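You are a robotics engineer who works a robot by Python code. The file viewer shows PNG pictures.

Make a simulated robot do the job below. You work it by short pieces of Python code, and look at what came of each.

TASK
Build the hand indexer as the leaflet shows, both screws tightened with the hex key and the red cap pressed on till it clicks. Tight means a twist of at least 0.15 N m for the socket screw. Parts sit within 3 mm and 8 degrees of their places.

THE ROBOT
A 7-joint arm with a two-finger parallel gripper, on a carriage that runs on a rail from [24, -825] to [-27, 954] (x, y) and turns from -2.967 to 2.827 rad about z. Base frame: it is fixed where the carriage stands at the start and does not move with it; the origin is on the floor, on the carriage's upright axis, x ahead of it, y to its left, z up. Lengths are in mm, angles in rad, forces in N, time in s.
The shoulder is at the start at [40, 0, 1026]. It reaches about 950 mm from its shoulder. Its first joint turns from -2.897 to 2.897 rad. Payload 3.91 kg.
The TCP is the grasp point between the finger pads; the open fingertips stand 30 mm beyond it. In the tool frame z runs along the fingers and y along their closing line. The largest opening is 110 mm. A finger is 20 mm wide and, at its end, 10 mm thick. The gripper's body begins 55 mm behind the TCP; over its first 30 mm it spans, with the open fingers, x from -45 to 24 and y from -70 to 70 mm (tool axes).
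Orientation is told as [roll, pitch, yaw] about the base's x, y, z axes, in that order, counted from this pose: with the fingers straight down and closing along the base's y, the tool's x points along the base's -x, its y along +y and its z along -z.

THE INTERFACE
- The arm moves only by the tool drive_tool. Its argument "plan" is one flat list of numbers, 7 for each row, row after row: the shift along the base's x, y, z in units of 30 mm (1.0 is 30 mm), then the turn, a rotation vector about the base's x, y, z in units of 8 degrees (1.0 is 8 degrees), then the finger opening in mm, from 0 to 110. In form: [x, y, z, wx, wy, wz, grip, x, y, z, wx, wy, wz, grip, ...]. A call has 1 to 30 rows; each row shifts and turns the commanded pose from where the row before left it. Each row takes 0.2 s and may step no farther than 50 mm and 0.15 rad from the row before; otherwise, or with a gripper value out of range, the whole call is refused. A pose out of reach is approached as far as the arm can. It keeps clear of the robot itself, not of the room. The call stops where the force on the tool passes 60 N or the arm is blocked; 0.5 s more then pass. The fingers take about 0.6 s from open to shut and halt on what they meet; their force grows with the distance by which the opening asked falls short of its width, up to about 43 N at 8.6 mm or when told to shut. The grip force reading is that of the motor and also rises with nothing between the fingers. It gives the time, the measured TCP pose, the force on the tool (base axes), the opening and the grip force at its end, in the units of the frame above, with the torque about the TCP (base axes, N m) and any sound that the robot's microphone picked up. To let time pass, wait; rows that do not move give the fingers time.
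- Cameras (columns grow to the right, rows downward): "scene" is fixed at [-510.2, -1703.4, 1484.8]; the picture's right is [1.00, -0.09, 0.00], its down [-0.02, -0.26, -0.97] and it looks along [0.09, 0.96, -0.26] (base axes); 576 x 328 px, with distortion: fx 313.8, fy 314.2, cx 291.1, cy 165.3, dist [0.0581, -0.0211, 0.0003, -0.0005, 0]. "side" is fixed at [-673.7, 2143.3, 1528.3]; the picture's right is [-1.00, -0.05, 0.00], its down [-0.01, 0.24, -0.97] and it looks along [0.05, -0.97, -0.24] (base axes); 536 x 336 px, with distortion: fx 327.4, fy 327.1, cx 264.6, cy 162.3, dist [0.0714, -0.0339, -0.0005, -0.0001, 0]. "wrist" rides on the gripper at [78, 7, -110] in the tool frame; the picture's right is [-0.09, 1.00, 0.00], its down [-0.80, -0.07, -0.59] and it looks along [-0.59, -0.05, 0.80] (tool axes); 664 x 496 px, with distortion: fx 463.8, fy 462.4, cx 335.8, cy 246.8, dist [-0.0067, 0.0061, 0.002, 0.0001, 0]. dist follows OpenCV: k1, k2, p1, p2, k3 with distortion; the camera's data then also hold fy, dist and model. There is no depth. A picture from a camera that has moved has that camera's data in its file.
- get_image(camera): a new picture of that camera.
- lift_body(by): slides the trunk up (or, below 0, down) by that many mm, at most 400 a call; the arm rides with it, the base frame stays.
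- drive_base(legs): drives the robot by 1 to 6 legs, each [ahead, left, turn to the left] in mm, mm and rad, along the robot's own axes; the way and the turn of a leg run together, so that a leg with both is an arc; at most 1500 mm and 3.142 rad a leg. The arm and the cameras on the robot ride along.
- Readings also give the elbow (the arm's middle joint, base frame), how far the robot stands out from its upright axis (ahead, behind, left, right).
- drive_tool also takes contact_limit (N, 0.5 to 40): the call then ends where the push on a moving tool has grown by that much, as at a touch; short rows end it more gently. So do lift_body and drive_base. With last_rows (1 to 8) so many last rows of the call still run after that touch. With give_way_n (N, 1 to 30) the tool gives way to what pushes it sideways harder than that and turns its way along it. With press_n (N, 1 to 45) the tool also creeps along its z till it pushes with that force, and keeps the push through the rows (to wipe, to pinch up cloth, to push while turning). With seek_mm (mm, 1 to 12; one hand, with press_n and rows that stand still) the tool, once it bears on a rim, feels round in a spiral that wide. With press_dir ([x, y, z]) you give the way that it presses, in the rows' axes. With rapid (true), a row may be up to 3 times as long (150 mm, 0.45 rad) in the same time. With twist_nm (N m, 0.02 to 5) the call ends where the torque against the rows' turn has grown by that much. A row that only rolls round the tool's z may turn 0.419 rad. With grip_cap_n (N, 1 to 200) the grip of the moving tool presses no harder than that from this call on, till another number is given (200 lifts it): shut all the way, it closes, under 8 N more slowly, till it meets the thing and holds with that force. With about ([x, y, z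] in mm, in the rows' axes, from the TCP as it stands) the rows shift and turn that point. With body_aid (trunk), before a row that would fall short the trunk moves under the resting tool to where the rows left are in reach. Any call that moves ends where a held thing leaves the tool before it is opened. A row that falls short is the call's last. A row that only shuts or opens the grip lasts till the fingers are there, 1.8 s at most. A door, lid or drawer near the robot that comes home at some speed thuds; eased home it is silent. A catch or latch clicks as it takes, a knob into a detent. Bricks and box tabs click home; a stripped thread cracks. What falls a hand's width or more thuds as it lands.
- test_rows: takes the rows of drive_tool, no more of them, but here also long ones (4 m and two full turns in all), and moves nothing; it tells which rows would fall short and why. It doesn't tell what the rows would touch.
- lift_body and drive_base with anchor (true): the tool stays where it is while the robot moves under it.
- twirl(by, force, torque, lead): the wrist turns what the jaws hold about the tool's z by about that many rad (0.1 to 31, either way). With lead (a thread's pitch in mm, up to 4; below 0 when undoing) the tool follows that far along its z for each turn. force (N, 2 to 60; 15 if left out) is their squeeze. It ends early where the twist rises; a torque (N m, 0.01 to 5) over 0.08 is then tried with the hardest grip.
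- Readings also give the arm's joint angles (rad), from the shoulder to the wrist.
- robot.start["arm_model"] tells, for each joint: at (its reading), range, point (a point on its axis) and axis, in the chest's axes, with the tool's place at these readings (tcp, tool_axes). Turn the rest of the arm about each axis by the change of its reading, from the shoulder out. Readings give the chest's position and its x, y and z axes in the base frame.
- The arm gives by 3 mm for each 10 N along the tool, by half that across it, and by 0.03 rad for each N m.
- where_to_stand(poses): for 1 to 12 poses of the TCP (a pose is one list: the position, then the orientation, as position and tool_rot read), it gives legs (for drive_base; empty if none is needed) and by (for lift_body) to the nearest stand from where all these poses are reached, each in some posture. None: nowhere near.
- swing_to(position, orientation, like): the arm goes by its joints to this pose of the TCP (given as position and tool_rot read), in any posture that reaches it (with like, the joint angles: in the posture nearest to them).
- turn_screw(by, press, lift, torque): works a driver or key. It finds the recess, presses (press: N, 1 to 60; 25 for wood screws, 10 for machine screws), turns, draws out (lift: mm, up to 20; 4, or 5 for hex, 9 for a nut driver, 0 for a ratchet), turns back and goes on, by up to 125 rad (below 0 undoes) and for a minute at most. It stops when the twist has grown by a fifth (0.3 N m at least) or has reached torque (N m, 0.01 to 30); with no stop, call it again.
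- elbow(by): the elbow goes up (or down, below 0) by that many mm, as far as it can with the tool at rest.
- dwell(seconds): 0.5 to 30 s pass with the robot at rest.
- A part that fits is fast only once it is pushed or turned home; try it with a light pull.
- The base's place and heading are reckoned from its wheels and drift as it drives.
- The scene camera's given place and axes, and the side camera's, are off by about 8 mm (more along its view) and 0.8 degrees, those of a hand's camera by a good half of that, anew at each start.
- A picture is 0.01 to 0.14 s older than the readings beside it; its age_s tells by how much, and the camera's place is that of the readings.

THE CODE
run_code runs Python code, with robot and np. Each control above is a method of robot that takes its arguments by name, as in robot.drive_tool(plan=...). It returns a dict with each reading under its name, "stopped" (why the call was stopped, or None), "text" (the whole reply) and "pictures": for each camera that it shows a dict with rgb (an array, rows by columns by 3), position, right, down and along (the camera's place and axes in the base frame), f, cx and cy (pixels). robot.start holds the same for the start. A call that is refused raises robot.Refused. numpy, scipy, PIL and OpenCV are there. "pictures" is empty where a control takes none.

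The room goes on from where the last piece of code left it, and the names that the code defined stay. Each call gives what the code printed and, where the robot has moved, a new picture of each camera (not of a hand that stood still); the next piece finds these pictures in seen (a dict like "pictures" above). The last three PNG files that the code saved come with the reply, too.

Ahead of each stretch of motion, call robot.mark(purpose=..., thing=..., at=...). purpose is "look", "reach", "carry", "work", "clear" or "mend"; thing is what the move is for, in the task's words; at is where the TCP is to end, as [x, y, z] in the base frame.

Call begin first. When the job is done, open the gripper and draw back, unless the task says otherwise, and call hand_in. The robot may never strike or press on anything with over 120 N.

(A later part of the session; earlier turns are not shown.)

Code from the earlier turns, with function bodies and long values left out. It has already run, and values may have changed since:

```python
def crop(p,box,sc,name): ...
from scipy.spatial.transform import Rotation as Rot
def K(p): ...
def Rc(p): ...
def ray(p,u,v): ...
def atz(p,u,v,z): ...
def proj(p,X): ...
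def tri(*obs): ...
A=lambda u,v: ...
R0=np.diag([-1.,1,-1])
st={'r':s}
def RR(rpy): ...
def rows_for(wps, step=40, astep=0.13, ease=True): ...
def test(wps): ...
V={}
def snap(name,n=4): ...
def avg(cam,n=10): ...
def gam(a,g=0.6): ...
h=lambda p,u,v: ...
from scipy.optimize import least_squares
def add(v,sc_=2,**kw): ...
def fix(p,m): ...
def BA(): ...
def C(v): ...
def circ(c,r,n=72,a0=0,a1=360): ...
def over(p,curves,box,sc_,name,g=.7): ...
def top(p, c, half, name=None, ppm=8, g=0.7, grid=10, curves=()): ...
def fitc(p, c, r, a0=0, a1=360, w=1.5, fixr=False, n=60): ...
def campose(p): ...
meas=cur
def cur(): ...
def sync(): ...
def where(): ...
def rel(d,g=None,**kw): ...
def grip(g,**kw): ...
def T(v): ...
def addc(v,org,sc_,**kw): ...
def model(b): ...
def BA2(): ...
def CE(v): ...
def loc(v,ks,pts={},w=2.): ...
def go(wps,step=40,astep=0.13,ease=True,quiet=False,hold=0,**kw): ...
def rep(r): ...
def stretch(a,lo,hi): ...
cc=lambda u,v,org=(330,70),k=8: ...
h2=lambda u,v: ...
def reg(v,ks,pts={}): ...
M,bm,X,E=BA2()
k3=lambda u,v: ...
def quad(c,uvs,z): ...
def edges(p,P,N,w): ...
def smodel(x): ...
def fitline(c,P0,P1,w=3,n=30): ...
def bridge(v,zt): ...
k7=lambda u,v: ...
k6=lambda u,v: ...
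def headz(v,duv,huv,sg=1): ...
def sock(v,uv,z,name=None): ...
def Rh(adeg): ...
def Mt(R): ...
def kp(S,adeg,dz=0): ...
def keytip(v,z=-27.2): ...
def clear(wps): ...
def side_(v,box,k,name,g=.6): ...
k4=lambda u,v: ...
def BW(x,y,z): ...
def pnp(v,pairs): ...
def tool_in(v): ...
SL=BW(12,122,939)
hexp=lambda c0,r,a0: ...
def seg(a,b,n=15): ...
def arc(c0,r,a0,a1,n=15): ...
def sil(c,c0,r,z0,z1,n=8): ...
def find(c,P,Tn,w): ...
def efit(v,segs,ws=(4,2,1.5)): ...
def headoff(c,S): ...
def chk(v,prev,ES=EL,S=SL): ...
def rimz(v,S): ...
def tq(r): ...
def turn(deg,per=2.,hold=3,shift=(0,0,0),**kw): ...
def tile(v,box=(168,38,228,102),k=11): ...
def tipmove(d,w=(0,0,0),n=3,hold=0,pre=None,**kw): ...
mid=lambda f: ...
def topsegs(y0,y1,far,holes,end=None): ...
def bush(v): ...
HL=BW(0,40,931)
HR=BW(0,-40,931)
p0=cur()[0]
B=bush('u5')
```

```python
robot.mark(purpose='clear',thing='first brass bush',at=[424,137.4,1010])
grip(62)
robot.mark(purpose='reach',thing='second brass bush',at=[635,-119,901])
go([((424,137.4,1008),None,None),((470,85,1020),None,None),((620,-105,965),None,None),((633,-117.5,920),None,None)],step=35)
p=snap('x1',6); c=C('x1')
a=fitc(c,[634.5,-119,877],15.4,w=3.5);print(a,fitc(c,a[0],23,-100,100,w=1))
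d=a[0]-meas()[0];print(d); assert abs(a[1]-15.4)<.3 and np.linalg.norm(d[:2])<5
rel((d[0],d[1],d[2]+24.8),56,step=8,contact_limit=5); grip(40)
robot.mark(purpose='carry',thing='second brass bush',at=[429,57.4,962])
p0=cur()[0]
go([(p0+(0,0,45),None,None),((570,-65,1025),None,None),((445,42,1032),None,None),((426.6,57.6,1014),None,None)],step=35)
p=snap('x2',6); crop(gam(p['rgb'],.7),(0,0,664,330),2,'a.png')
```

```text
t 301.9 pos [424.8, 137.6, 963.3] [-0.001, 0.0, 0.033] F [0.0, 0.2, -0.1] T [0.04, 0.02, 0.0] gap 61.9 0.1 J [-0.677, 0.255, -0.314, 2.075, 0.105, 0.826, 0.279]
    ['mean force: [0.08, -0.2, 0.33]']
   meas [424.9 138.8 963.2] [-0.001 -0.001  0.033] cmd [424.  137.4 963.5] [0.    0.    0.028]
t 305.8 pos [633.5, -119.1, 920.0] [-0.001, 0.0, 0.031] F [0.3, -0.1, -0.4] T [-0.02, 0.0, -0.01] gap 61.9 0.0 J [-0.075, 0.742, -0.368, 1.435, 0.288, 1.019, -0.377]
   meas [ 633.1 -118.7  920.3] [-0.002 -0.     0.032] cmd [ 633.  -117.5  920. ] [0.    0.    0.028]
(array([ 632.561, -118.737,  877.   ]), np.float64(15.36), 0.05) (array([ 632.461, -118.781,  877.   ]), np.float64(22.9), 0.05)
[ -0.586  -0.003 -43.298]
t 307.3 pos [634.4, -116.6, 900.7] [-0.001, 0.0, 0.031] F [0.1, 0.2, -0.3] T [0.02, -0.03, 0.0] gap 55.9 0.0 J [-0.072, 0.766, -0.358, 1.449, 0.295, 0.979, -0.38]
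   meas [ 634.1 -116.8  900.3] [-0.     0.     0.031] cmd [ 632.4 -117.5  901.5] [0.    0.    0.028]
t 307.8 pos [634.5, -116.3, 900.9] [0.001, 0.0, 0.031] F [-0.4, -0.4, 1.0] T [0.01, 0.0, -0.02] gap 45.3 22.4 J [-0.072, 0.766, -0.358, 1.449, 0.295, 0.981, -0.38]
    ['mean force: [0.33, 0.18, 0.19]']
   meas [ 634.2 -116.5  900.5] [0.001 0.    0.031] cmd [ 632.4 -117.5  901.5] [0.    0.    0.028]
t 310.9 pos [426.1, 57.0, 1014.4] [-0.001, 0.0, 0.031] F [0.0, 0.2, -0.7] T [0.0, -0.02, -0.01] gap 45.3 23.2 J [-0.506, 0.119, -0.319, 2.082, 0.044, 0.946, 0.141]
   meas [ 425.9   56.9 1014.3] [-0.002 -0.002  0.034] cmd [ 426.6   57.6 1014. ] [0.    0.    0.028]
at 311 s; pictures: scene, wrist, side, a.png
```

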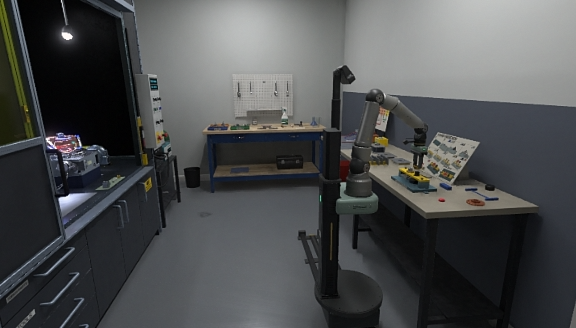

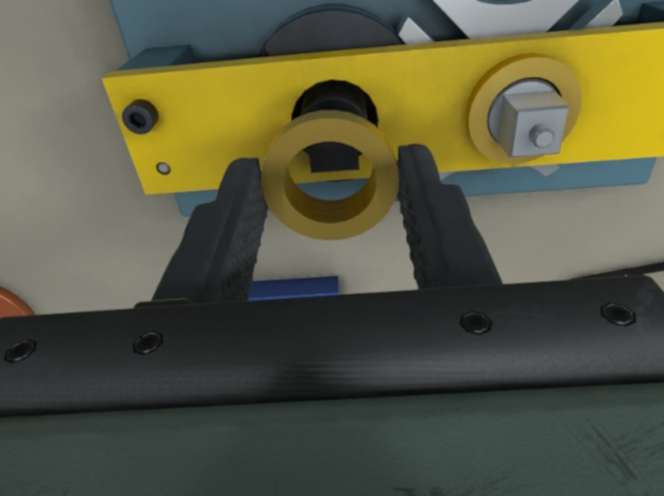

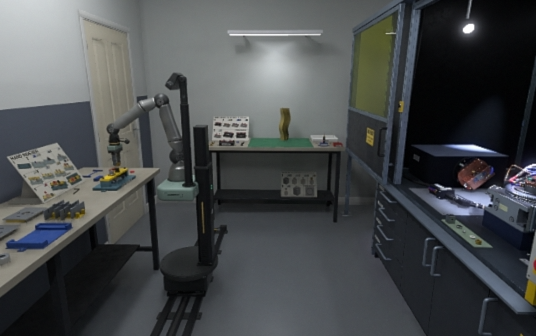

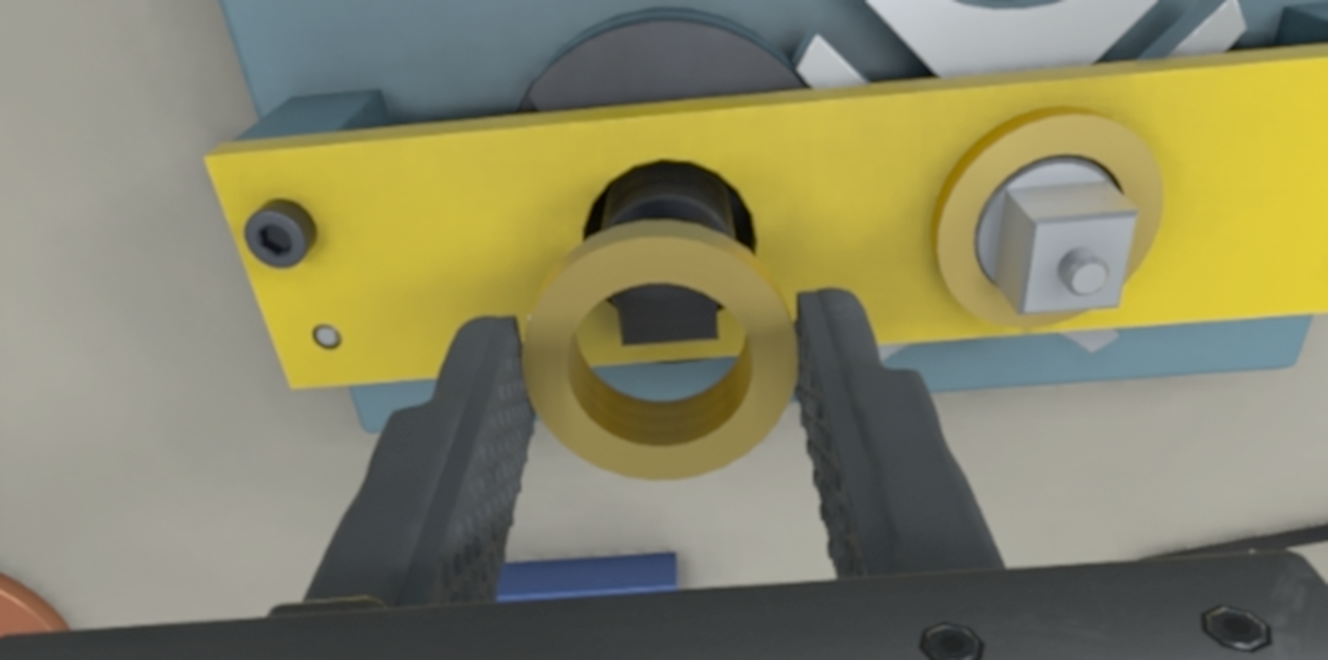

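```python
c=pnp('x2',[(BW(-28,-134,931),h2(204,158)),(BW(28,-134,931),h2(290,389)),(BW(15,-122,931),h2(327,336)),(BW(0,40,937),h2(1050,219))])
c=efit('x2',topsegs(-130,100,[(-130,-95),(70,110)],[(-40,90,270)],-1));B=bush('x2');d=HR-B;print(d); assert np.linalg.norm(d[:2])<4
p0=cur()[0]
go([(p0+(d[0],d[1],-7),None,None),(p0+(d[0],d[1],d[2]+29),None,None)],step=8,ease=False,contact_limit=5)
snap('x3',6);E['x3']=E['x2'].copy();c=efit('x3',topsegs(-130,80,[(-130,-100),(70,95)],[],-1),(8,4,2,1.5));B=bush('x3');d=HR-B;print(d)
if np.linalg.norm(d[:2])<1.5 and not st['r']['stopped']:
    p0=cur()[0]
    go([(p0+(d[0]*.8,d[1]*.8,-1.5),None,None),(p0+(d[0]*.8,d[1]*.8,-27),None,None)],step=4,ease=False,contact_limit=9)
    snap('x4',6);E['x4']=E['x3'].copy();c=efit('x4',topsegs(-130,70,[(-130,-100),(70,85)],[],-1),(8,4,2,1.5));print(tool_in('x4')[0])
```

```text
x2 e [-2.191 -0.722  0.098] [ 0.789 -1.903 10.59 ] res [-0.4 -1.   1.8  0.2 -1.   0.5 -0.2  0.4]
x2 e [-0.18  -1.161  1.281] [-6.128  3.087  2.337] [0.12, -0.1, -0.04, 0.09, 0.44, -0.07]
(array([426.525,  56.099, 989.486]), np.float64(15.42), 0.05) (array([426.411,  56.078, 989.486]), 23, 0.04)
(array([427.084,  56.049, 988.486]), np.float64(15.53), 0.05) (array([427.163,  56.033, 988.486]), 23, 0.04)
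tcp [ 426.852   56.084 1013.486] bush top [426.474  56.104 989.577]
[  2.453   1.227 -58.577]
t 312.5 pos [430.4, 59.6, 985.2] [-0.001, 0.0, 0.031] F [-0.3, 0.0, -0.5] T [-0.02, -0.02, 0.01] gap 45.3 22.7 J [-0.497, 0.173, -0.311, 2.112, 0.068, 0.866, 0.126]
   meas [429.5  59.4 984.5] [-0.     0.001  0.032] cmd [429.1  58.8 984.4] [0.    0.    0.028]
x3 e [-5.09  -4.685  7.425] [-1.185  1.237 -1.16 ] [-0.1, -0.12, 0.0, 0.24, -0.0]
(array([434.245,  54.999, 953.117]), np.float64(15.3), 0.05) (array([434.057,  54.963, 953.117]), 23, 0.04)
(array([434.794,  54.952, 952.117]), np.float64(15.41), 0.05) (array([434.798,  54.917, 952.117]), 23, 0.04)
tcp [434.826  55.01  977.117] bush top [434.794  54.952 952.117]
[ -5.866   2.378 -21.117]
at 313 s; pictures: scene, wrist, side
```

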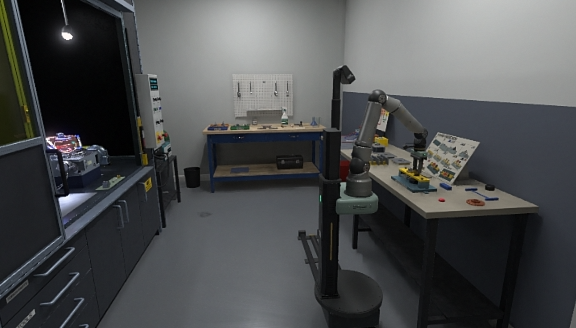

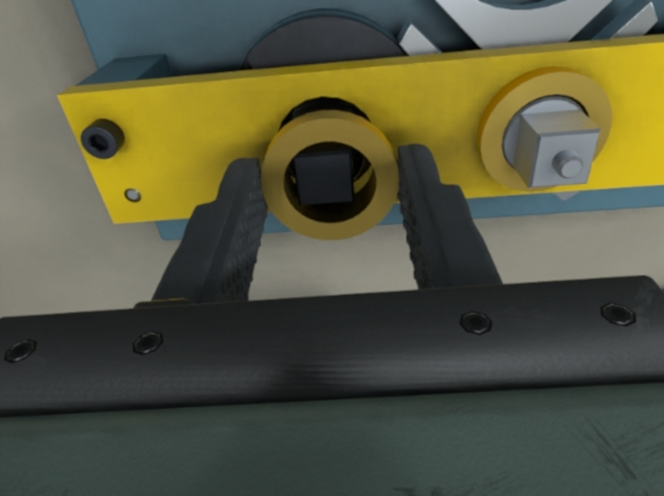

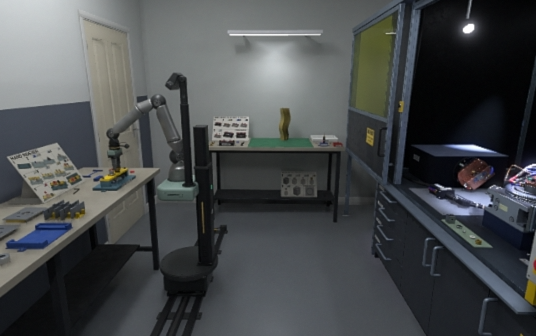

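```python
c=pnp('x3',[(BW(-28,-134,931),(57.3,95)),(BW(28,-134,931),(113,223)),(BW(15,-122,931),(132.5,195))])
SG=topsegs(-130,80,[(-130,-100),(70,95)],[(-40,130,230)],-1)+[seg(BW(-28,-130,921),BW(-28,80,921),30)]
c=efit('x3',SG,(3,2,1.5));B=bush('x3');d=HR-B;print(d)
over(c,[s_[0] for s_ in SG]+[np.array([BW(x,-40+y,959) for x in(-9.2,9.2) for y in(-9.2,9.2)])],(30,40,430,260),3,'a.png')
```

```text
x3 e [-0.233 -0.24  -0.717] [-1.269  2.693 -0.7  ] res [ 0.2 -0.3  1.3  0.2 -1.5  0.1]
x3 e [-0.281 -0.931  0.596] [-3.732  3.918 -0.632] [0.12, -0.28, 0.01, 0.33, 0.48, -0.13, 0.14]
(array([429.707,  59.011, 960.138]), np.float64(15.3), 0.04) (array([429.55 ,  58.992, 960.138]), 23, 0.04)
(array([430.254,  58.964, 959.138]), np.float64(15.42), 0.04) (array([430.298,  58.951, 959.138]), 23, 0.04)
tcp [430.219  58.96  984.138] bush top [430.208  58.968 959.221]
[ -1.281  -1.638 -28.221]
at 313 s; pictures: a.png
```

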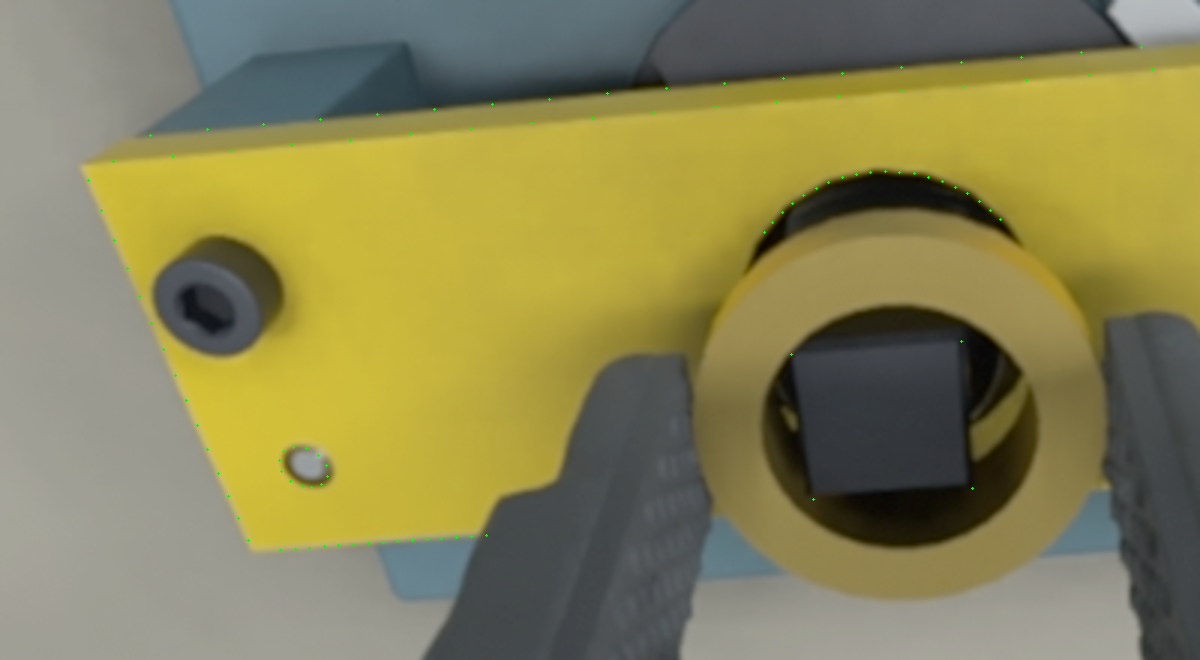

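```python
p0=cur()[0]
go([(p0+(-1.3,-1.5,-1),None,None),(p0+(-1.3,-1.5,-2),None,None),(p0+(-1.3,-1.5,-26),None,None)],step=4,ease=False,contact_limit=9)
snap('x4',6); crop(gam(V['x4']['rgb'],.7),(0,0,664,330),2,'a.png')
```

```text
t 314.9 pos [428.7, 57.6, 962.0] [0.002, 0.0, 0.033] F [0.7, 2.3, -0.3] T [0.09, -0.01, 0.01] gap 45.3 23.2 J [-0.482, 0.208, -0.305, 2.143, 0.089, 0.801, 0.099]
    ["stopped in row 8: the force on the tool changed by as much as was asked; the commanded pose now lies on the row's line, as far along as the tool got"]
   meas [429.3  57.2 962.4] [ 0.002 -0.002  0.032] cmd [427.8  57.3 962. ] [0.    0.    0.028]
at 315 s; pictures: scene, wrist, side, a.png
```

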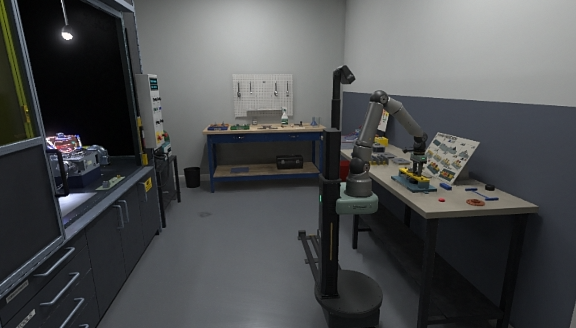

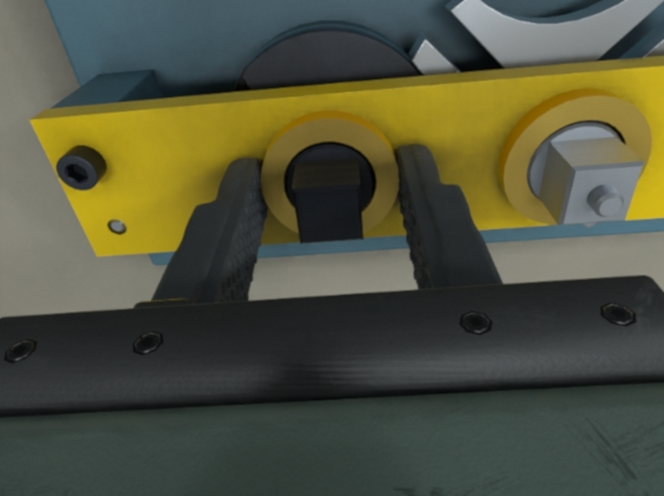

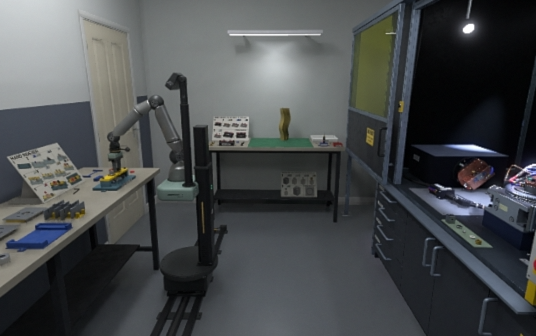

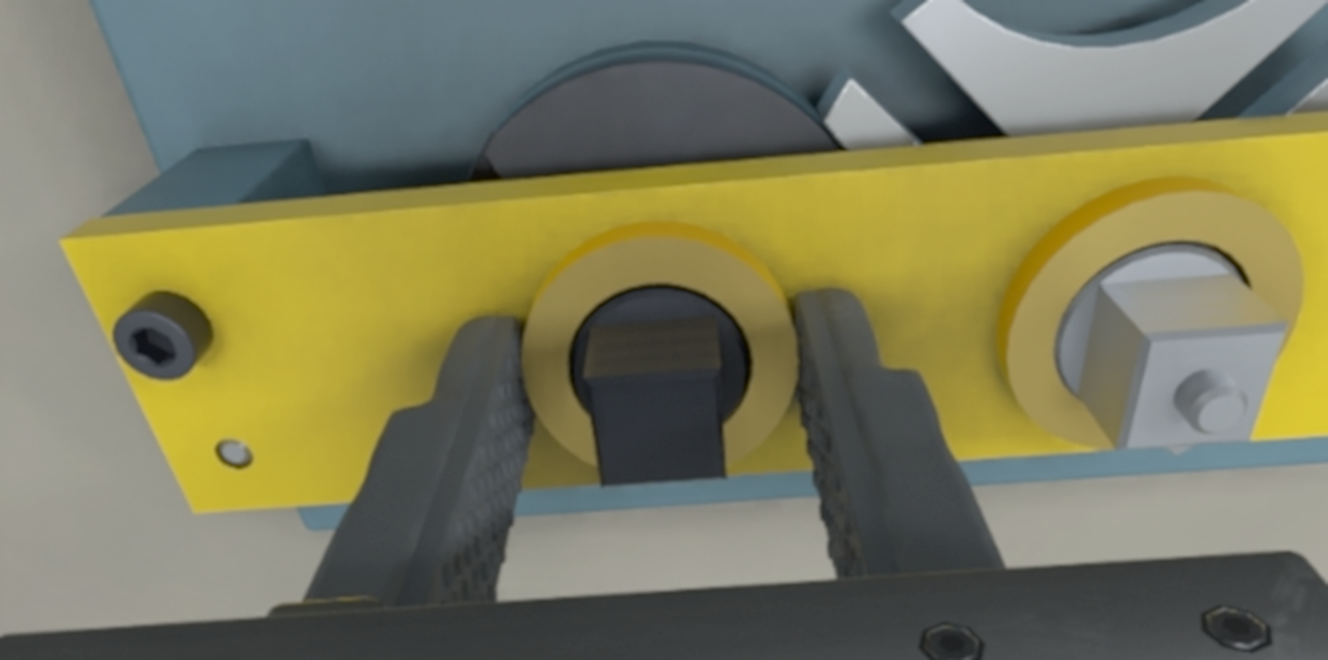

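```python
robot.mark(purpose='clear',thing='second brass bush',at=[428,57.3,1005])
grip(64)
snap('x5',6)
PK=-0.36
WK=[((427.8,57.3,1005),None,None),((490,30,1020),(0,-.05,.028),66),((680,-43,1000),(0,-.25,.028),None),((798,-43,945),(0,PK,.028),None)]
clear(WK); test(WK+[((818,-43,895),None,66),((818,-43,930),None,66)])
robot.mark(purpose='reach',thing='black knob',at=[818,-43,896])
go(WK,step=35)
p=snap('o1',12); crop(gam(p['rgb'],.5),(200,30,460,260),4,'a.png')
```

```text
t 315.4 pos [428.9, 55.2, 962.2] [0.002, 0.0, 0.031] F [-0.5, 0.2, -0.5] T [-0.02, 0.01, -0.02] gap 64.2 0.0 J [-0.48, 0.208, -0.305, 2.143, 0.089, 0.799, 0.098]
    ['mean force: [-0.16, 1.07, -0.03]']
   meas [429.8  55.9 962.2] [0.002 0.    0.033] cmd [427.8  57.3 962. ] [0.    0.    0.028]
min leaf, bridge, hubs, bench [54. 10.  0. 46.]
every row is in reach
t 319.1 pos [799.7, -43.1, 942.7] [0.0, -0.354, 0.025] F [-0.1, -0.9, -0.1] T [0.03, -0.02, -0.04] gap 64.2 0.1 J [-0.082, 0.977, -0.271, 0.925, 0.305, 0.916, -0.194]
   meas [799.2 -43.4 943.7] [-0.    -0.354  0.027] cmd [798. -43. 945.] [ 0.    -0.36   0.028]
at 319 s; pictures: scene, wrist, side, a.png
```

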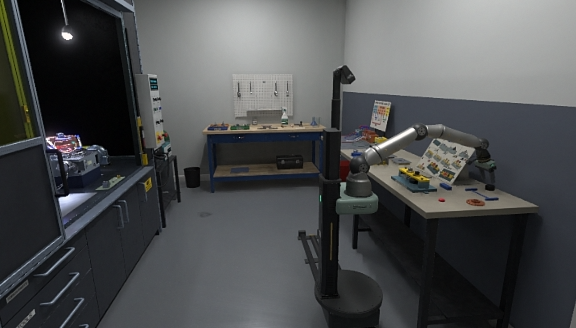

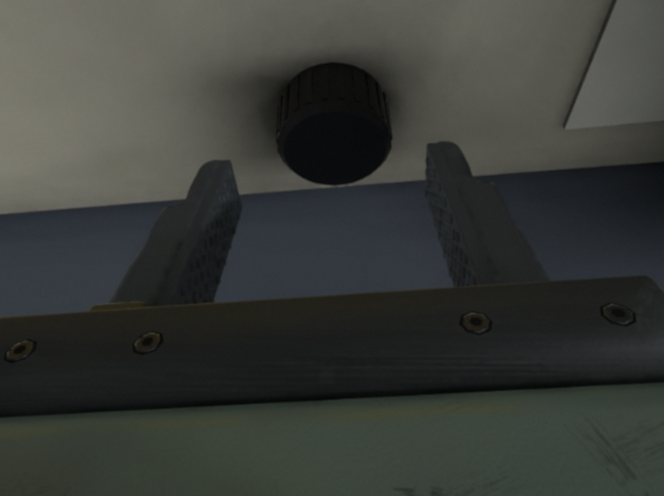

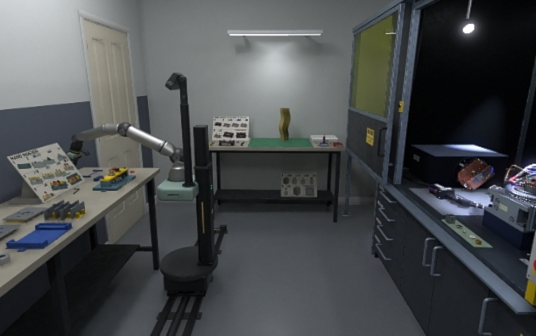

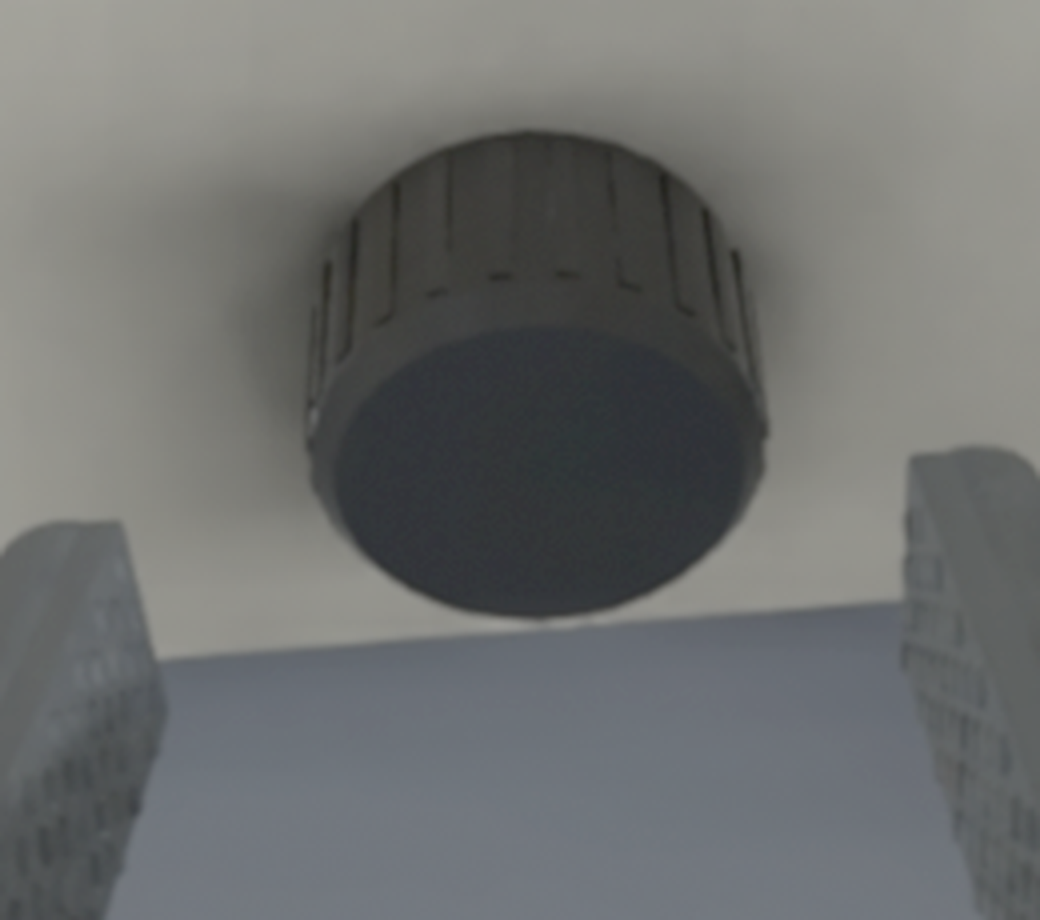

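```python
c=C('o1'); ko=lambda u,v:cc(u,v,(200,30),4)
for z in(860,862): print(fitc(c,[826,-43,z],22.3,125,235,w=3))
for z in(884,887,890): print(fitc(c,atz(c,*ko(539,478),z),20,-60,60,w=1),fitc(c,atz(c,*ko(539,478),z),20,100,260,w=1.2))
for z in(880,882,884):
    Q=np.array([atz(c,*ko(*q),z) for q in[(381,323),(436,293),(501,275),(567,274),(630,287),(686,313)]])
    o=least_squares(lambda x:np.linalg.norm(Q[:,:2]-x,axis=1)-22.3,[826,-43]);print(z,o.x,np.degrees(np.arctan2(*(Q[:,:2]-o.x).T[::-1]))%360)
c0=CE('v0')
print([np.round(atz(c0,*q,868),1) for q in[(378.5,226),(419,219),(423.5,251),(385,257.5)]]); quad(c0,[(378.5,226),(419,219),(423.5,251),(385,257.5)],868)
```

```text
(array([826.263, -41.827, 860.   ]), np.float64(22.81), 0.06)
(array([824.572, -41.773, 862.   ]), np.float64(22.52), 0.06)
(array([828.418, -41.903, 884.   ]), np.float64(21.65), 0.04) (array([829.213, -41.8  , 884.   ]), np.float64(21.4), 0.13)
(array([825.425, -41.813, 887.   ]), np.float64(21.18), 0.04) (array([826.209, -41.7  , 887.   ]), np.float64(20.94), 0.13)
(array([822.431, -41.708, 890.   ]), np.float64(20.72), 0.04) (array([823.239, -41.587, 890.   ]), np.float64(20.51), 0.11)
880 [827.092 -41.926] [218.762 202.026 185.151 169.034 152.858 136.295]
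882 [825.519 -41.874] [218.175 201.656 185.033 169.166 153.232 136.882]
884 [823.946 -41.822] [217.588 201.287 184.916 169.298 153.605 137.47 ]
[array([ 583.4, -263.7,  868. ]), array([ 578.1, -218.9,  868. ]), array([ 623. , -213.1,  868. ]), array([ 628.6, -257.7,  868. ])]
868 [ 603.297 -238.37   868.   ] [45.583 45.063 45.316 44.992] [-172.5, 96.8, 7.4, -82.8]
at 319 s; pictures: none, as the robot has not moved
```

```python
off=cur()[0]-meas()[0]
go([(np.array([812,-41.8,913])+off,None,62),(np.array([817.9,-41.8,896.7])+off,None,58)],step=10,contact_limit=6)
p=snap('o2',6); c=C('o2'); a=fitc(c,[825.3,-41.8,861],22.7,135,225,w=3,fixr=True); print(a,a[0]-meas()[0])
dy=float(np.clip(a[0][1]-meas()[0][1]-.3,-2,2))
rel((0,dy,0),38); 
p=snap('o3',8); c=C('o3'); a=fitc(c,[825.3,-41.8,861],22.7,135,225,w=3,fixr=True); b=fitc(c,[825.3,-41.8,887.5],21,-50,50,w=3,fixr=True);print(a,b)
pm,Rm=campose(V['o3']); knT=Mt(Rm).T@(a[0]-pm); print(knT); Rk0=Rm
def kn(yawdeg,dz):
    R=Rot.from_euler('z',yawdeg,degrees=True)*RR((0,PK,.028)); return (BW(0,-40,959+dz)-Mt(R)@knT+(-1,0,0),R,None)
robot.mark(purpose='carry',thing='black knob',at=list(kn(0,-18)[0]))
p0=cur()[0]; q=kn(36,12)
WN=[(p0+(-8,0,35),None,None),((760,-42,985),None,None),((600,-15,1040),kn(15,0)[1],None),(q[0]+(15,-5,28),q[1],None),q]
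clear(WN); test(WN+[kn(36,0),kn(-55,0),kn(-55,-19)])
go(WN,step=35)
p=snap('o4',8); crop(gam(p['rgb'],.6),(0,0,664,330),2,'a.png')
```

```text
t 321.6 pos [817.9, -42.8, 898.7] [0.0, -0.362, 0.026] F [0.0, 0.4, 0.8] T [-0.02, -0.01, 0.0] gap 58.4 0.0 J [-0.07, 1.084, -0.258, 0.841, 0.309, 0.881, -0.182]
   meas [816.6 -40.8 897.8] [-0.002 -0.362  0.028] cmd [816.7 -41.4 898. ] [ 0.    -0.36   0.028]
(array([824.327, -41.629, 861.   ]), 22.7, 0.01) [  7.727  -0.845 -36.842]
t 322.4 pos [817.0, -41.8, 898.5] [0.0, -0.362, 0.026] F [-0.3, 0.1, 0.7] T [-0.01, 0.0, -0.03] gap 46.4 34.8 J [-0.07, 1.084, -0.258, 0.841, 0.309, 0.881, -0.183]
   meas [818.4 -41.6 898.1] [-0.001 -0.364  0.028] cmd [816.7 -42.5 898. ] [ 0.    -0.36   0.028]
(array([826.342, -41.339, 861.   ]), 22.7, 0.05) (array([825.622, -41.343, 887.5  ]), 21, 0.06)
[ 5.784  0.096 37.511]
min leaf, bridge, hubs, bench [-13.  38.  11.   7.]
every row is in reach
t 326.2 pos [423.1, 54.2, 1008.2] [-0.001, -0.36, 0.652] F [-0.2, -0.5, -0.2] T [0.0, -0.01, -0.02] gap 46.4 34.3 J [-0.147, -0.017, -0.04, 2.304, 0.339, 0.565, -0.794]
   meas [ 424.5   53.7 1007.6] [-0.003 -0.363  0.653] cmd [ 421.8   52.5 1008.1] [ 0.    -0.36   0.656]
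at 326 s; pictures: scene, wrist, side, a.png
```

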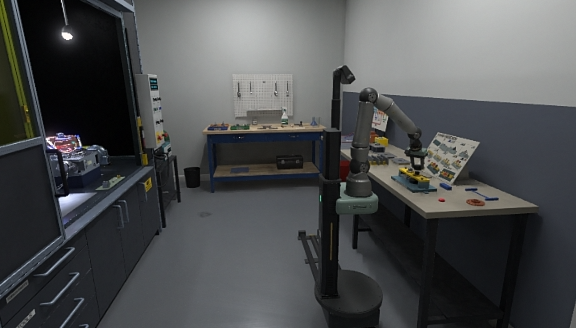

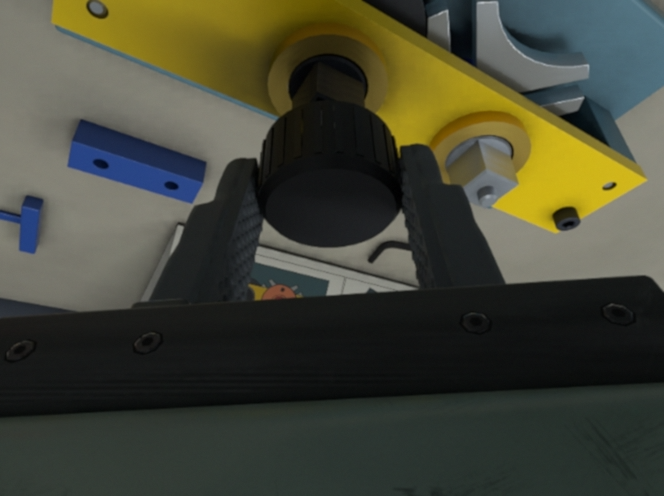

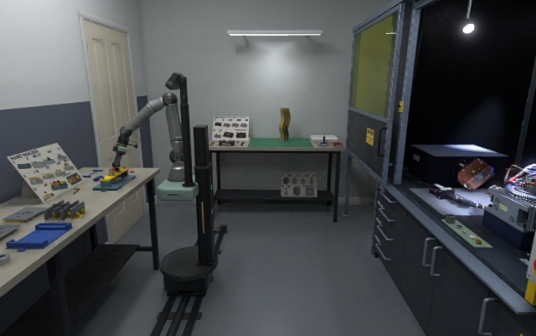

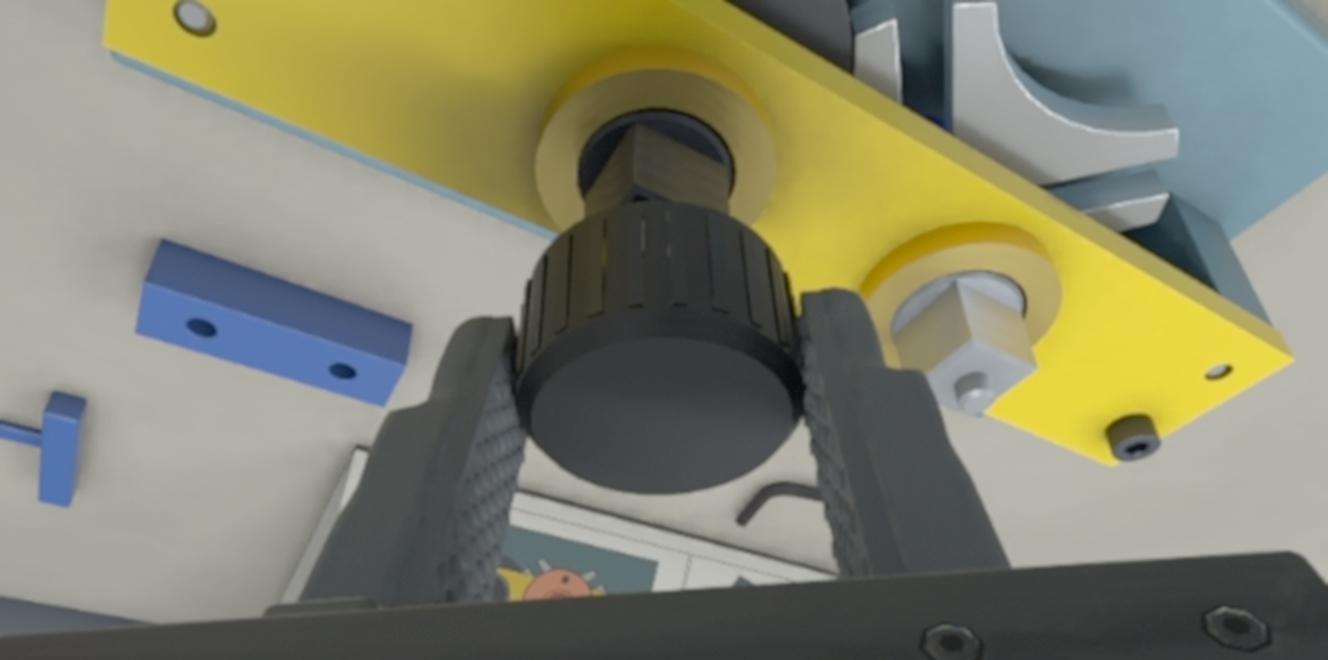

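```python
c=pnp('o4',[(BW(28,-134,931),h2(103,46)),(BW(15,-122,931),h2(195,17)),(BW(-28,134,931),h2(1295,358)),(BW(28,134,931),h2(1113,466)),(BW(-15,122,931),h2(1218,372))])
SO4=[seg(BW(28,-130,931),BW(28,-45,931),25),seg(BW(-28,-30,931),BW(-28,130,931),25),seg(BW(-28,-10,921),BW(-28,130,921),25),seg(BW(-26,134,931),BW(5,134,931),10),seg(BW(28,80,931),BW(28,130,931),12),arc(BW(15,-122,931),3.25,0,340,12),seg(BW(18,-134,931),BW(27,-134,931),6)]
c=efit('o4',SO4,(3,2,1.5));tp,Rt=tool_in('o4');kb=tp+Rt@knT;print(tp,kb,HR-kb)
print(fitc(c,BW(0,-40,937),15.4,130,300,w=1),fitc(c,BW(0,40,937),23,150,300,w=1),HR,HL)
for dz in(-1,0,1): print(fitc(c,kb+(0,0,dz),22.8,160,280,w=2),fitc(c,kb+(0,0,26+dz),21,-20,100,w=1.5),fitc(c,kb+(0,0,26+dz),21,0,360,w=1.))
for z in(957,958,959,960):
    quad(CE('x3'),[cc(*q,(30,40),3) for q in[(792,352),(962,339),(970,486),(810,495)]],z)
print('tilt',(Rot.from_matrix(Rt@R0)*Rk0.inv()).as_euler('xyz'))
```

```text
o4 e [ 0.243 -2.065  0.714] [1.682 5.653 2.426] res [ 1.2  0.2 -1.2 -0.2 -0.1  0.1 -1.2 -0.1  1.2  0. ]
o4 e [ 0.819 -0.475  0.505] [-1.038  0.202 -1.649] [-0.28, 0.01, 0.12, -0.1, -0.06, 0.22, 1.1]
[ 424.371   53.004 1006.985] [430.72   57.766 969.869] [ -1.793  -0.436 -38.869]
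(array([429.632,  57.235, 937.   ]), np.float64(15.3), 0.04) (array([427.008, 137.581, 937.   ]), np.float64(22.98), 0.07) [428.927  57.33  931.   ] [426.671 137.299 931.   ]
(array([430.982,  57.968, 968.869]), np.float64(22.36), 0.04) (array([432.132,  58.716, 994.869]), np.float64(20.87), 0.04) (array([432.043,  58.732, 994.869]), np.float64(20.95), 0.07)
(array([430.123,  57.416, 969.869]), np.float64(22.17), 0.04) (array([431.013,  58.005, 995.869]), np.float64(20.64), 0.04) (array([430.933,  58.018, 995.869]), np.float64(20.71), 0.07)
(array([429.264,  56.867, 970.869]), np.float64(21.98), 0.05) (array([429.897,  57.272, 996.869]), np.float64(20.41), 0.04) (array([429.816,  57.295, 996.869]), np.float64(20.48), 0.06)
957 [429.683  57.169 957.   ] [18.335 18.6   18.659 18.731] [-179.7, 91.5, 0.7, -89.5]
958 [429.145  57.227 958.   ] [18.203 18.467 18.525 18.597] [-179.7, 91.5, 0.7, -89.5]
959 [428.607  57.285 959.   ] [18.072 18.333 18.392 18.462] [-179.7, 91.5, 0.7, -89.5]
960 [428.069  57.343 960.   ] [17.94  18.2   18.258 18.328] [-179.7, 91.5, 0.7, -89.5]
tilt [-0.004  0.001  0.625]
at 326 s; pictures: none, as the robot has not moved
```

```python
p0=cur()[0]
go([(p0+(-2.3,-0.9,-4),None,None),(p0+(-2.3,-0.9,-16),None,None)],step=3,ease=False,contact_limit=3)
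def kchk(v,prev,ws=(5,3,2,1.5),SG=None):
    snap(v,6);E[v]=E[prev].copy();c=efit(v,SG or SO4,ws);tp,Rt=tool_in(v);kb=tp+Rt@knT;print('tcp',tp,'knob',kb);return c,tp,Rt,kb
c,tp,Rt,kb=kchk('o5','o4')
for z in(958,959): print(fitc(c,[429,57.3,z],22.6,160,280,w=3),fitc(c,[429,57.3,z+26],21,0,360,w=2.5))
crop(gam(V['o5']['rgb'],.6),(0,0,664,330),2,'a.png')
```

```text
t 328.0 pos [423.6, 51.6, 996.9] [-0.001, -0.361, 0.652] F [1.0, 1.2, 0.2] T [0.02, 0.03, 0.0] gap 46.4 34.9 J [-0.147, -0.002, -0.042, 2.327, 0.363, 0.532, -0.824]
    ["stopped in row 6: the force on the tool changed by as much as was asked; the commanded pose now lies on the row's line, as far along as the tool got"]
   meas [421.7  51.2 995.9] [-0.001 -0.361  0.651] cmd [419.5  51.6 996.3] [ 0.    -0.36   0.656]
o5 e [-0.657 -0.044  1.067] [-2.804 -0.401 -3.026] [-0.12, 0.0, 0.14, -0.11, -0.12, 0.19, 1.08]
tcp [422.779  51.833 995.424] knob [429.105  56.604 958.304]
(array([428.7  ,  56.401, 958.   ]), np.float64(22.22), 0.05) (array([429.687,  57.065, 984.   ]), np.float64(20.78), 0.05)
(array([427.852,  55.85 , 959.   ]), np.float64(22.04), 0.06) (array([428.57 ,  56.351, 985.   ]), np.float64(20.55), 0.05)
at 328 s; pictures: scene, wrist, side, a.png
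```

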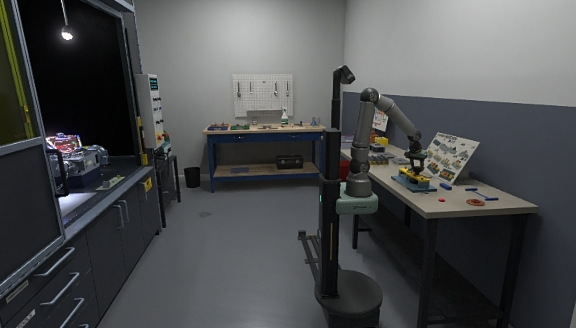

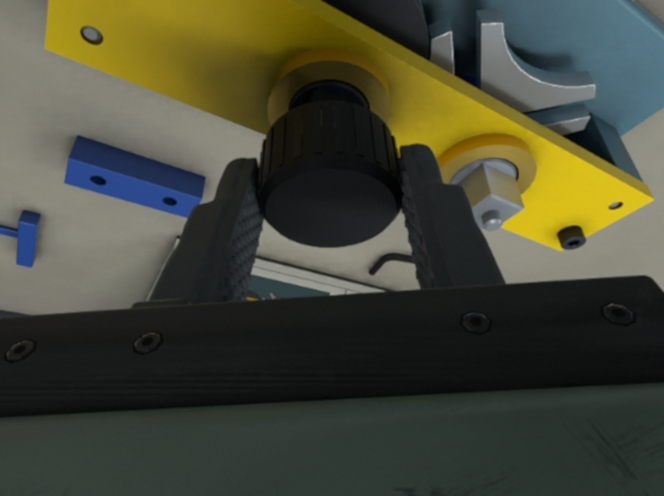

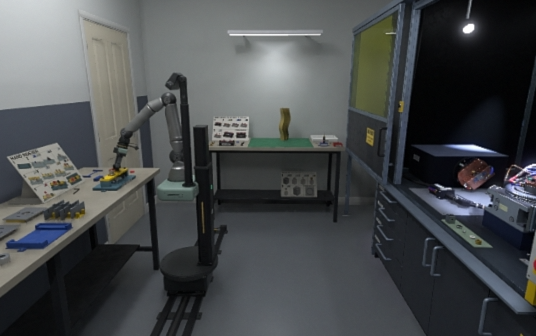

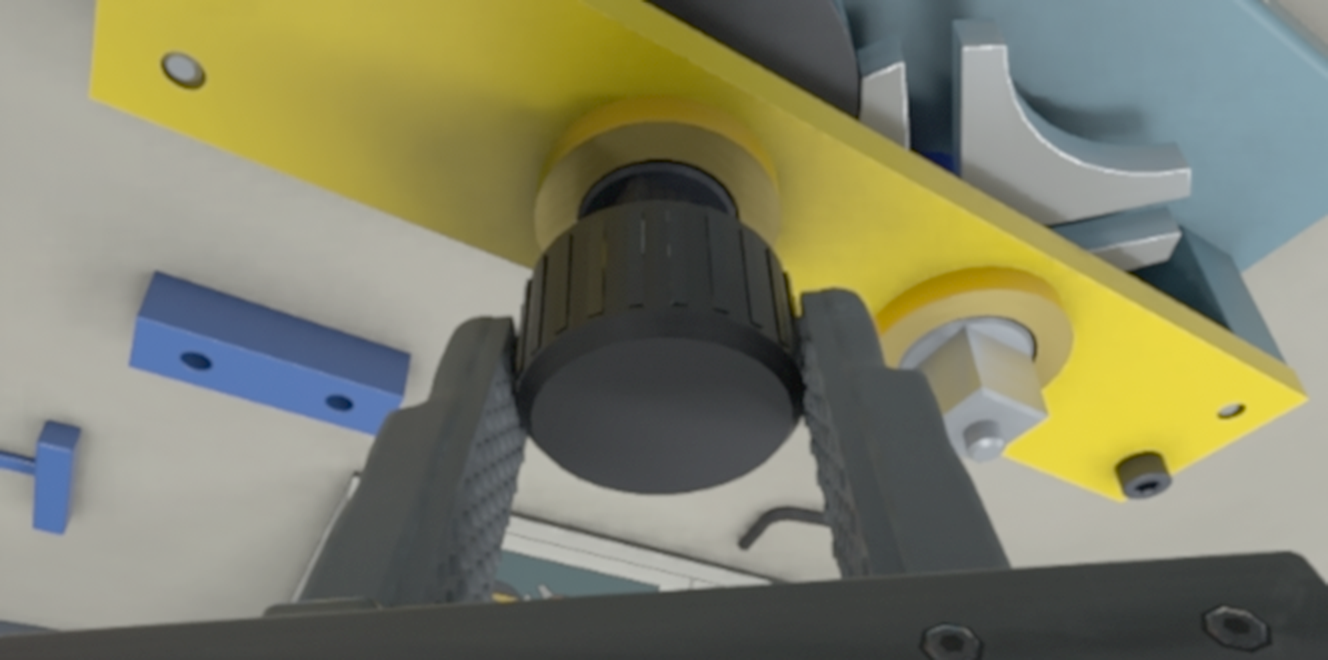

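```python
robot.mark(purpose='work',thing='black knob',at=list(kn(0,-18)[0]))
def twistk(deg,ptT,g,per=1.5,shift=(0,0,0),hold=0,**kw):
    p,R=cur(); ab=Mt(R)@ptT; n=int(np.ceil(abs(deg)/per))
    rows=[[*(np.array(shift)/30*(i<2)/min(2,n)),0,0,deg/n/8,g] for i in range(n)]+[[0]*6+[g]]*hold
    r=robot.drive_tool(plan=[float(x) for row in rows for x in row],about=[float(x) for x in ab],**kw); st['r']=r; rep(r); sync()
    P=cur()[0]+Mt(cur()[1])@ptT; print('   point',P,'yaw',np.degrees(cur()[1].as_euler('xyz')[2]).round(1)); return P
P0=cur()[0]+Mt(cur()[1])@knT; z0=meas()[0][2]
P=twistk(-15,knT,38,shift=(.1,.5,0),press_n=4,press_dir=[0,0,-1])
for i in range(2):
    if P[2]<956: break
    P=twistk(-15,knT,38,press_n=4,press_dir=[0,0,-1])
snap('o6',6);crop(gam(V['o6']['rgb'],.6),(0,0,664,330),2,'a.png')
```

```text
t 330.3 pos [419.3, 54.3, 996.7] [-0.003, -0.36, 0.4] F [-0.3, -0.8, 3.1] T [-0.04, -0.02, 0.03] gap 46.4 34.9 J [-0.168, -0.023, -0.003, 2.351, 0.173, 0.464, -0.367]
   point [426.453  57.242 959.372] yaw 22.9
t 332.8 pos [420.6, 56.6, 996.3] [0.003, -0.364, 0.132] F [-0.2, 0.0, 2.7] T [-0.04, -0.05, 0.01] gap 46.4 34.8 J [-0.178, -0.026, 0.052, 2.354, -0.082, 0.452, 0.173]
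   point [428.28   57.793 959.122] yaw 7.6
t 335.2 pos [419.1, 59.2, 996.4] [-0.006, -0.364, -0.124] F [1.4, 0.3, 3.0] T [-0.04, -0.05, 0.05] gap 46.4 35.1 J [-0.197, -0.01, 0.101, 2.337, -0.323, 0.506, 0.691]
   point [427.328  57.896 959.045] yaw -7.1
at 335 s; pictures: scene, wrist, side, a.png
```

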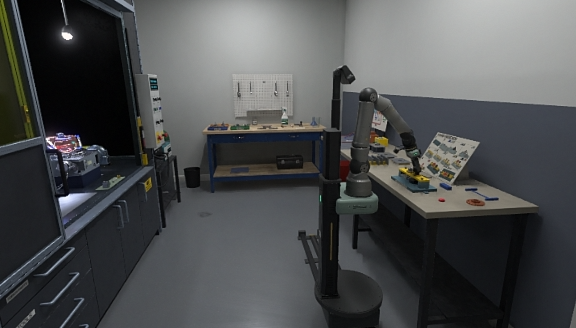

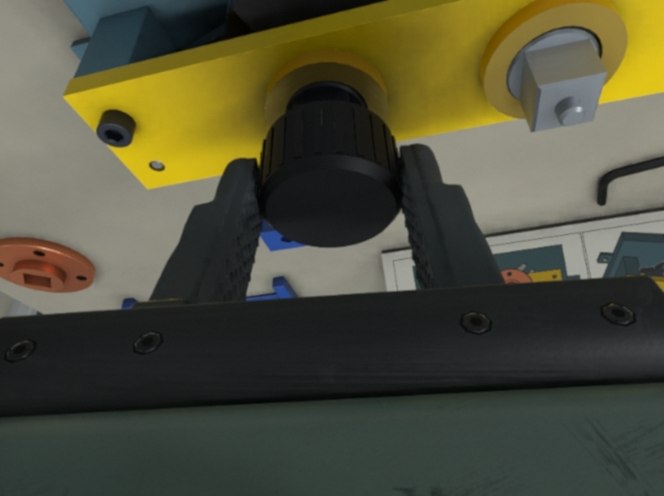

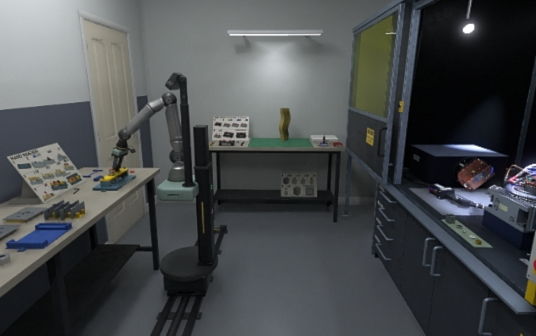

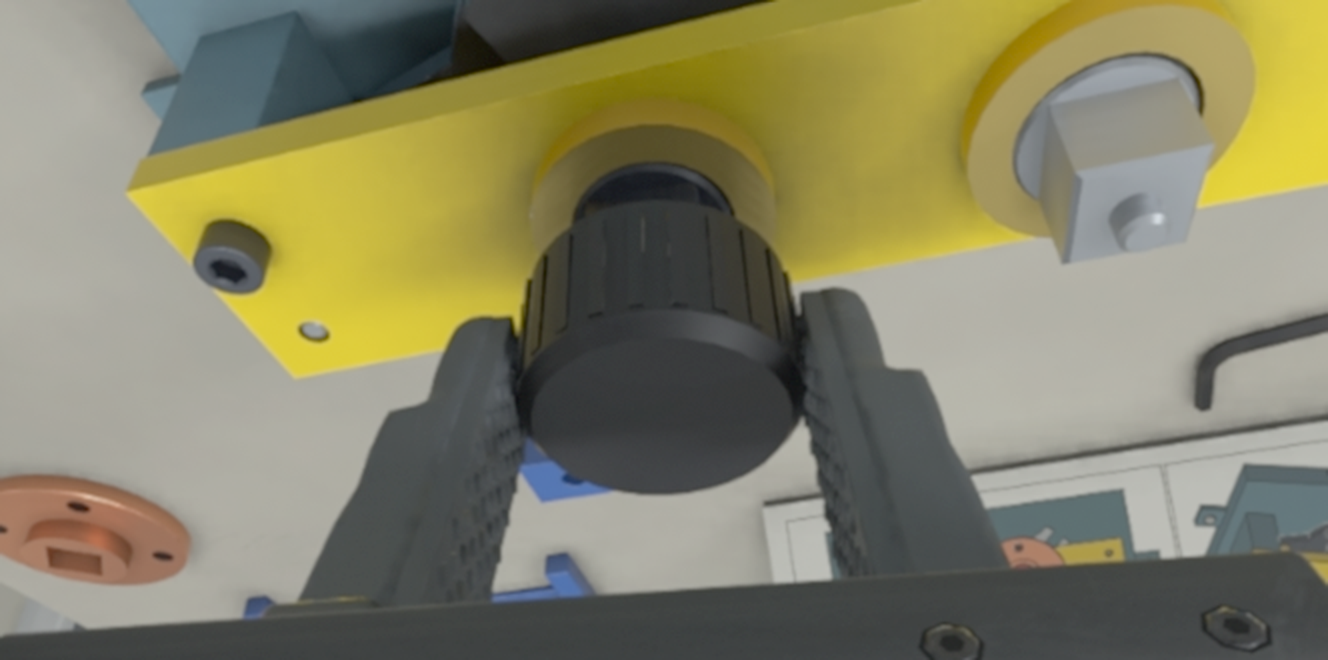

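```python
c=pnp('o6',[(BW(28,-134,931),h2(296,378)),(BW(15,-122,931),h2(314,331)),(BW(-28,-134,931),h2(127,192))])
SO6=[seg(BW(-28,-130,931),BW(-28,0,931),25),seg(BW(-28,-130,921),BW(-28,-20,921),25),seg(BW(28,-130,931),BW(28,-95,931),10),seg(BW(28,5,931),BW(28,50,931),10),seg(BW(28,95,931),BW(28,115,931),8),seg(BW(-26,-134,931),BW(-18,-134,931),6),seg(BW(8,-134,931),BW(26,-134,931),10),arc(BW(15,-122,931),3.25,0,340,12)]
c=efit('o6',SO6,(3,2,1.5));tp,Rt=tool_in('o6');kb=tp+Rt@knT;print(kb,fitc(c,BW(0,-40,937),15.4,100,260,w=1),fitc(c,[429,57.3,958],22.3,120,230,w=3),fitc(c,[429,57.3,984],21,0,360,w=2.5))
def cusp(a): return np.array([HR+(42.3*np.cos(np.radians(a)),42.3*np.sin(np.radians(a)),z-931) for z in np.linspace(897,905.5,6)])
d1c=atz(C('d1'),*h2(728,70),876)-(405.5,438.1,876);ca=np.degrees(np.arctan2(d1c[1],d1c[0]))+119.3;print(ca)
over(c,[cusp(-88.4+ca),circ(HR-(0,0,25.5),42.3),np.concatenate([seg(BW(-10,-50,940),BW(-10,-30,940))[0]])],(190,0,400,130),6,'a.png',g=.4)
over(CE('x2'),[cusp(-88.4+ca),circ(HR-(0,0,25.5),42.3)],(230,0,440,100),6,'b.png',g=.4)
```

```text
o6 e [-0.215  0.126  0.122] [-0.777  1.432  0.927] res [ 0.7 -0.2 -0.7  0.5  0.1 -0.2]
o6 e [0.015 0.432 0.78 ] [-2.516  1.679  0.746] [0.0, -0.01, -0.1, -0.24, 0.0, 0.13, 0.36, -0.19]
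[428.349  58.314 958.365] (array([429.891,  57.428, 937.   ]), np.float64(15.42), 0.05) (array([427.675,  58.479, 958.   ]), np.float64(22.07), 0.06) (array([429.116,  58.251, 984.   ]), np.float64(20.83), 0.06)
-44.99029591447241
at 335 s; pictures: a.png, b.png
```

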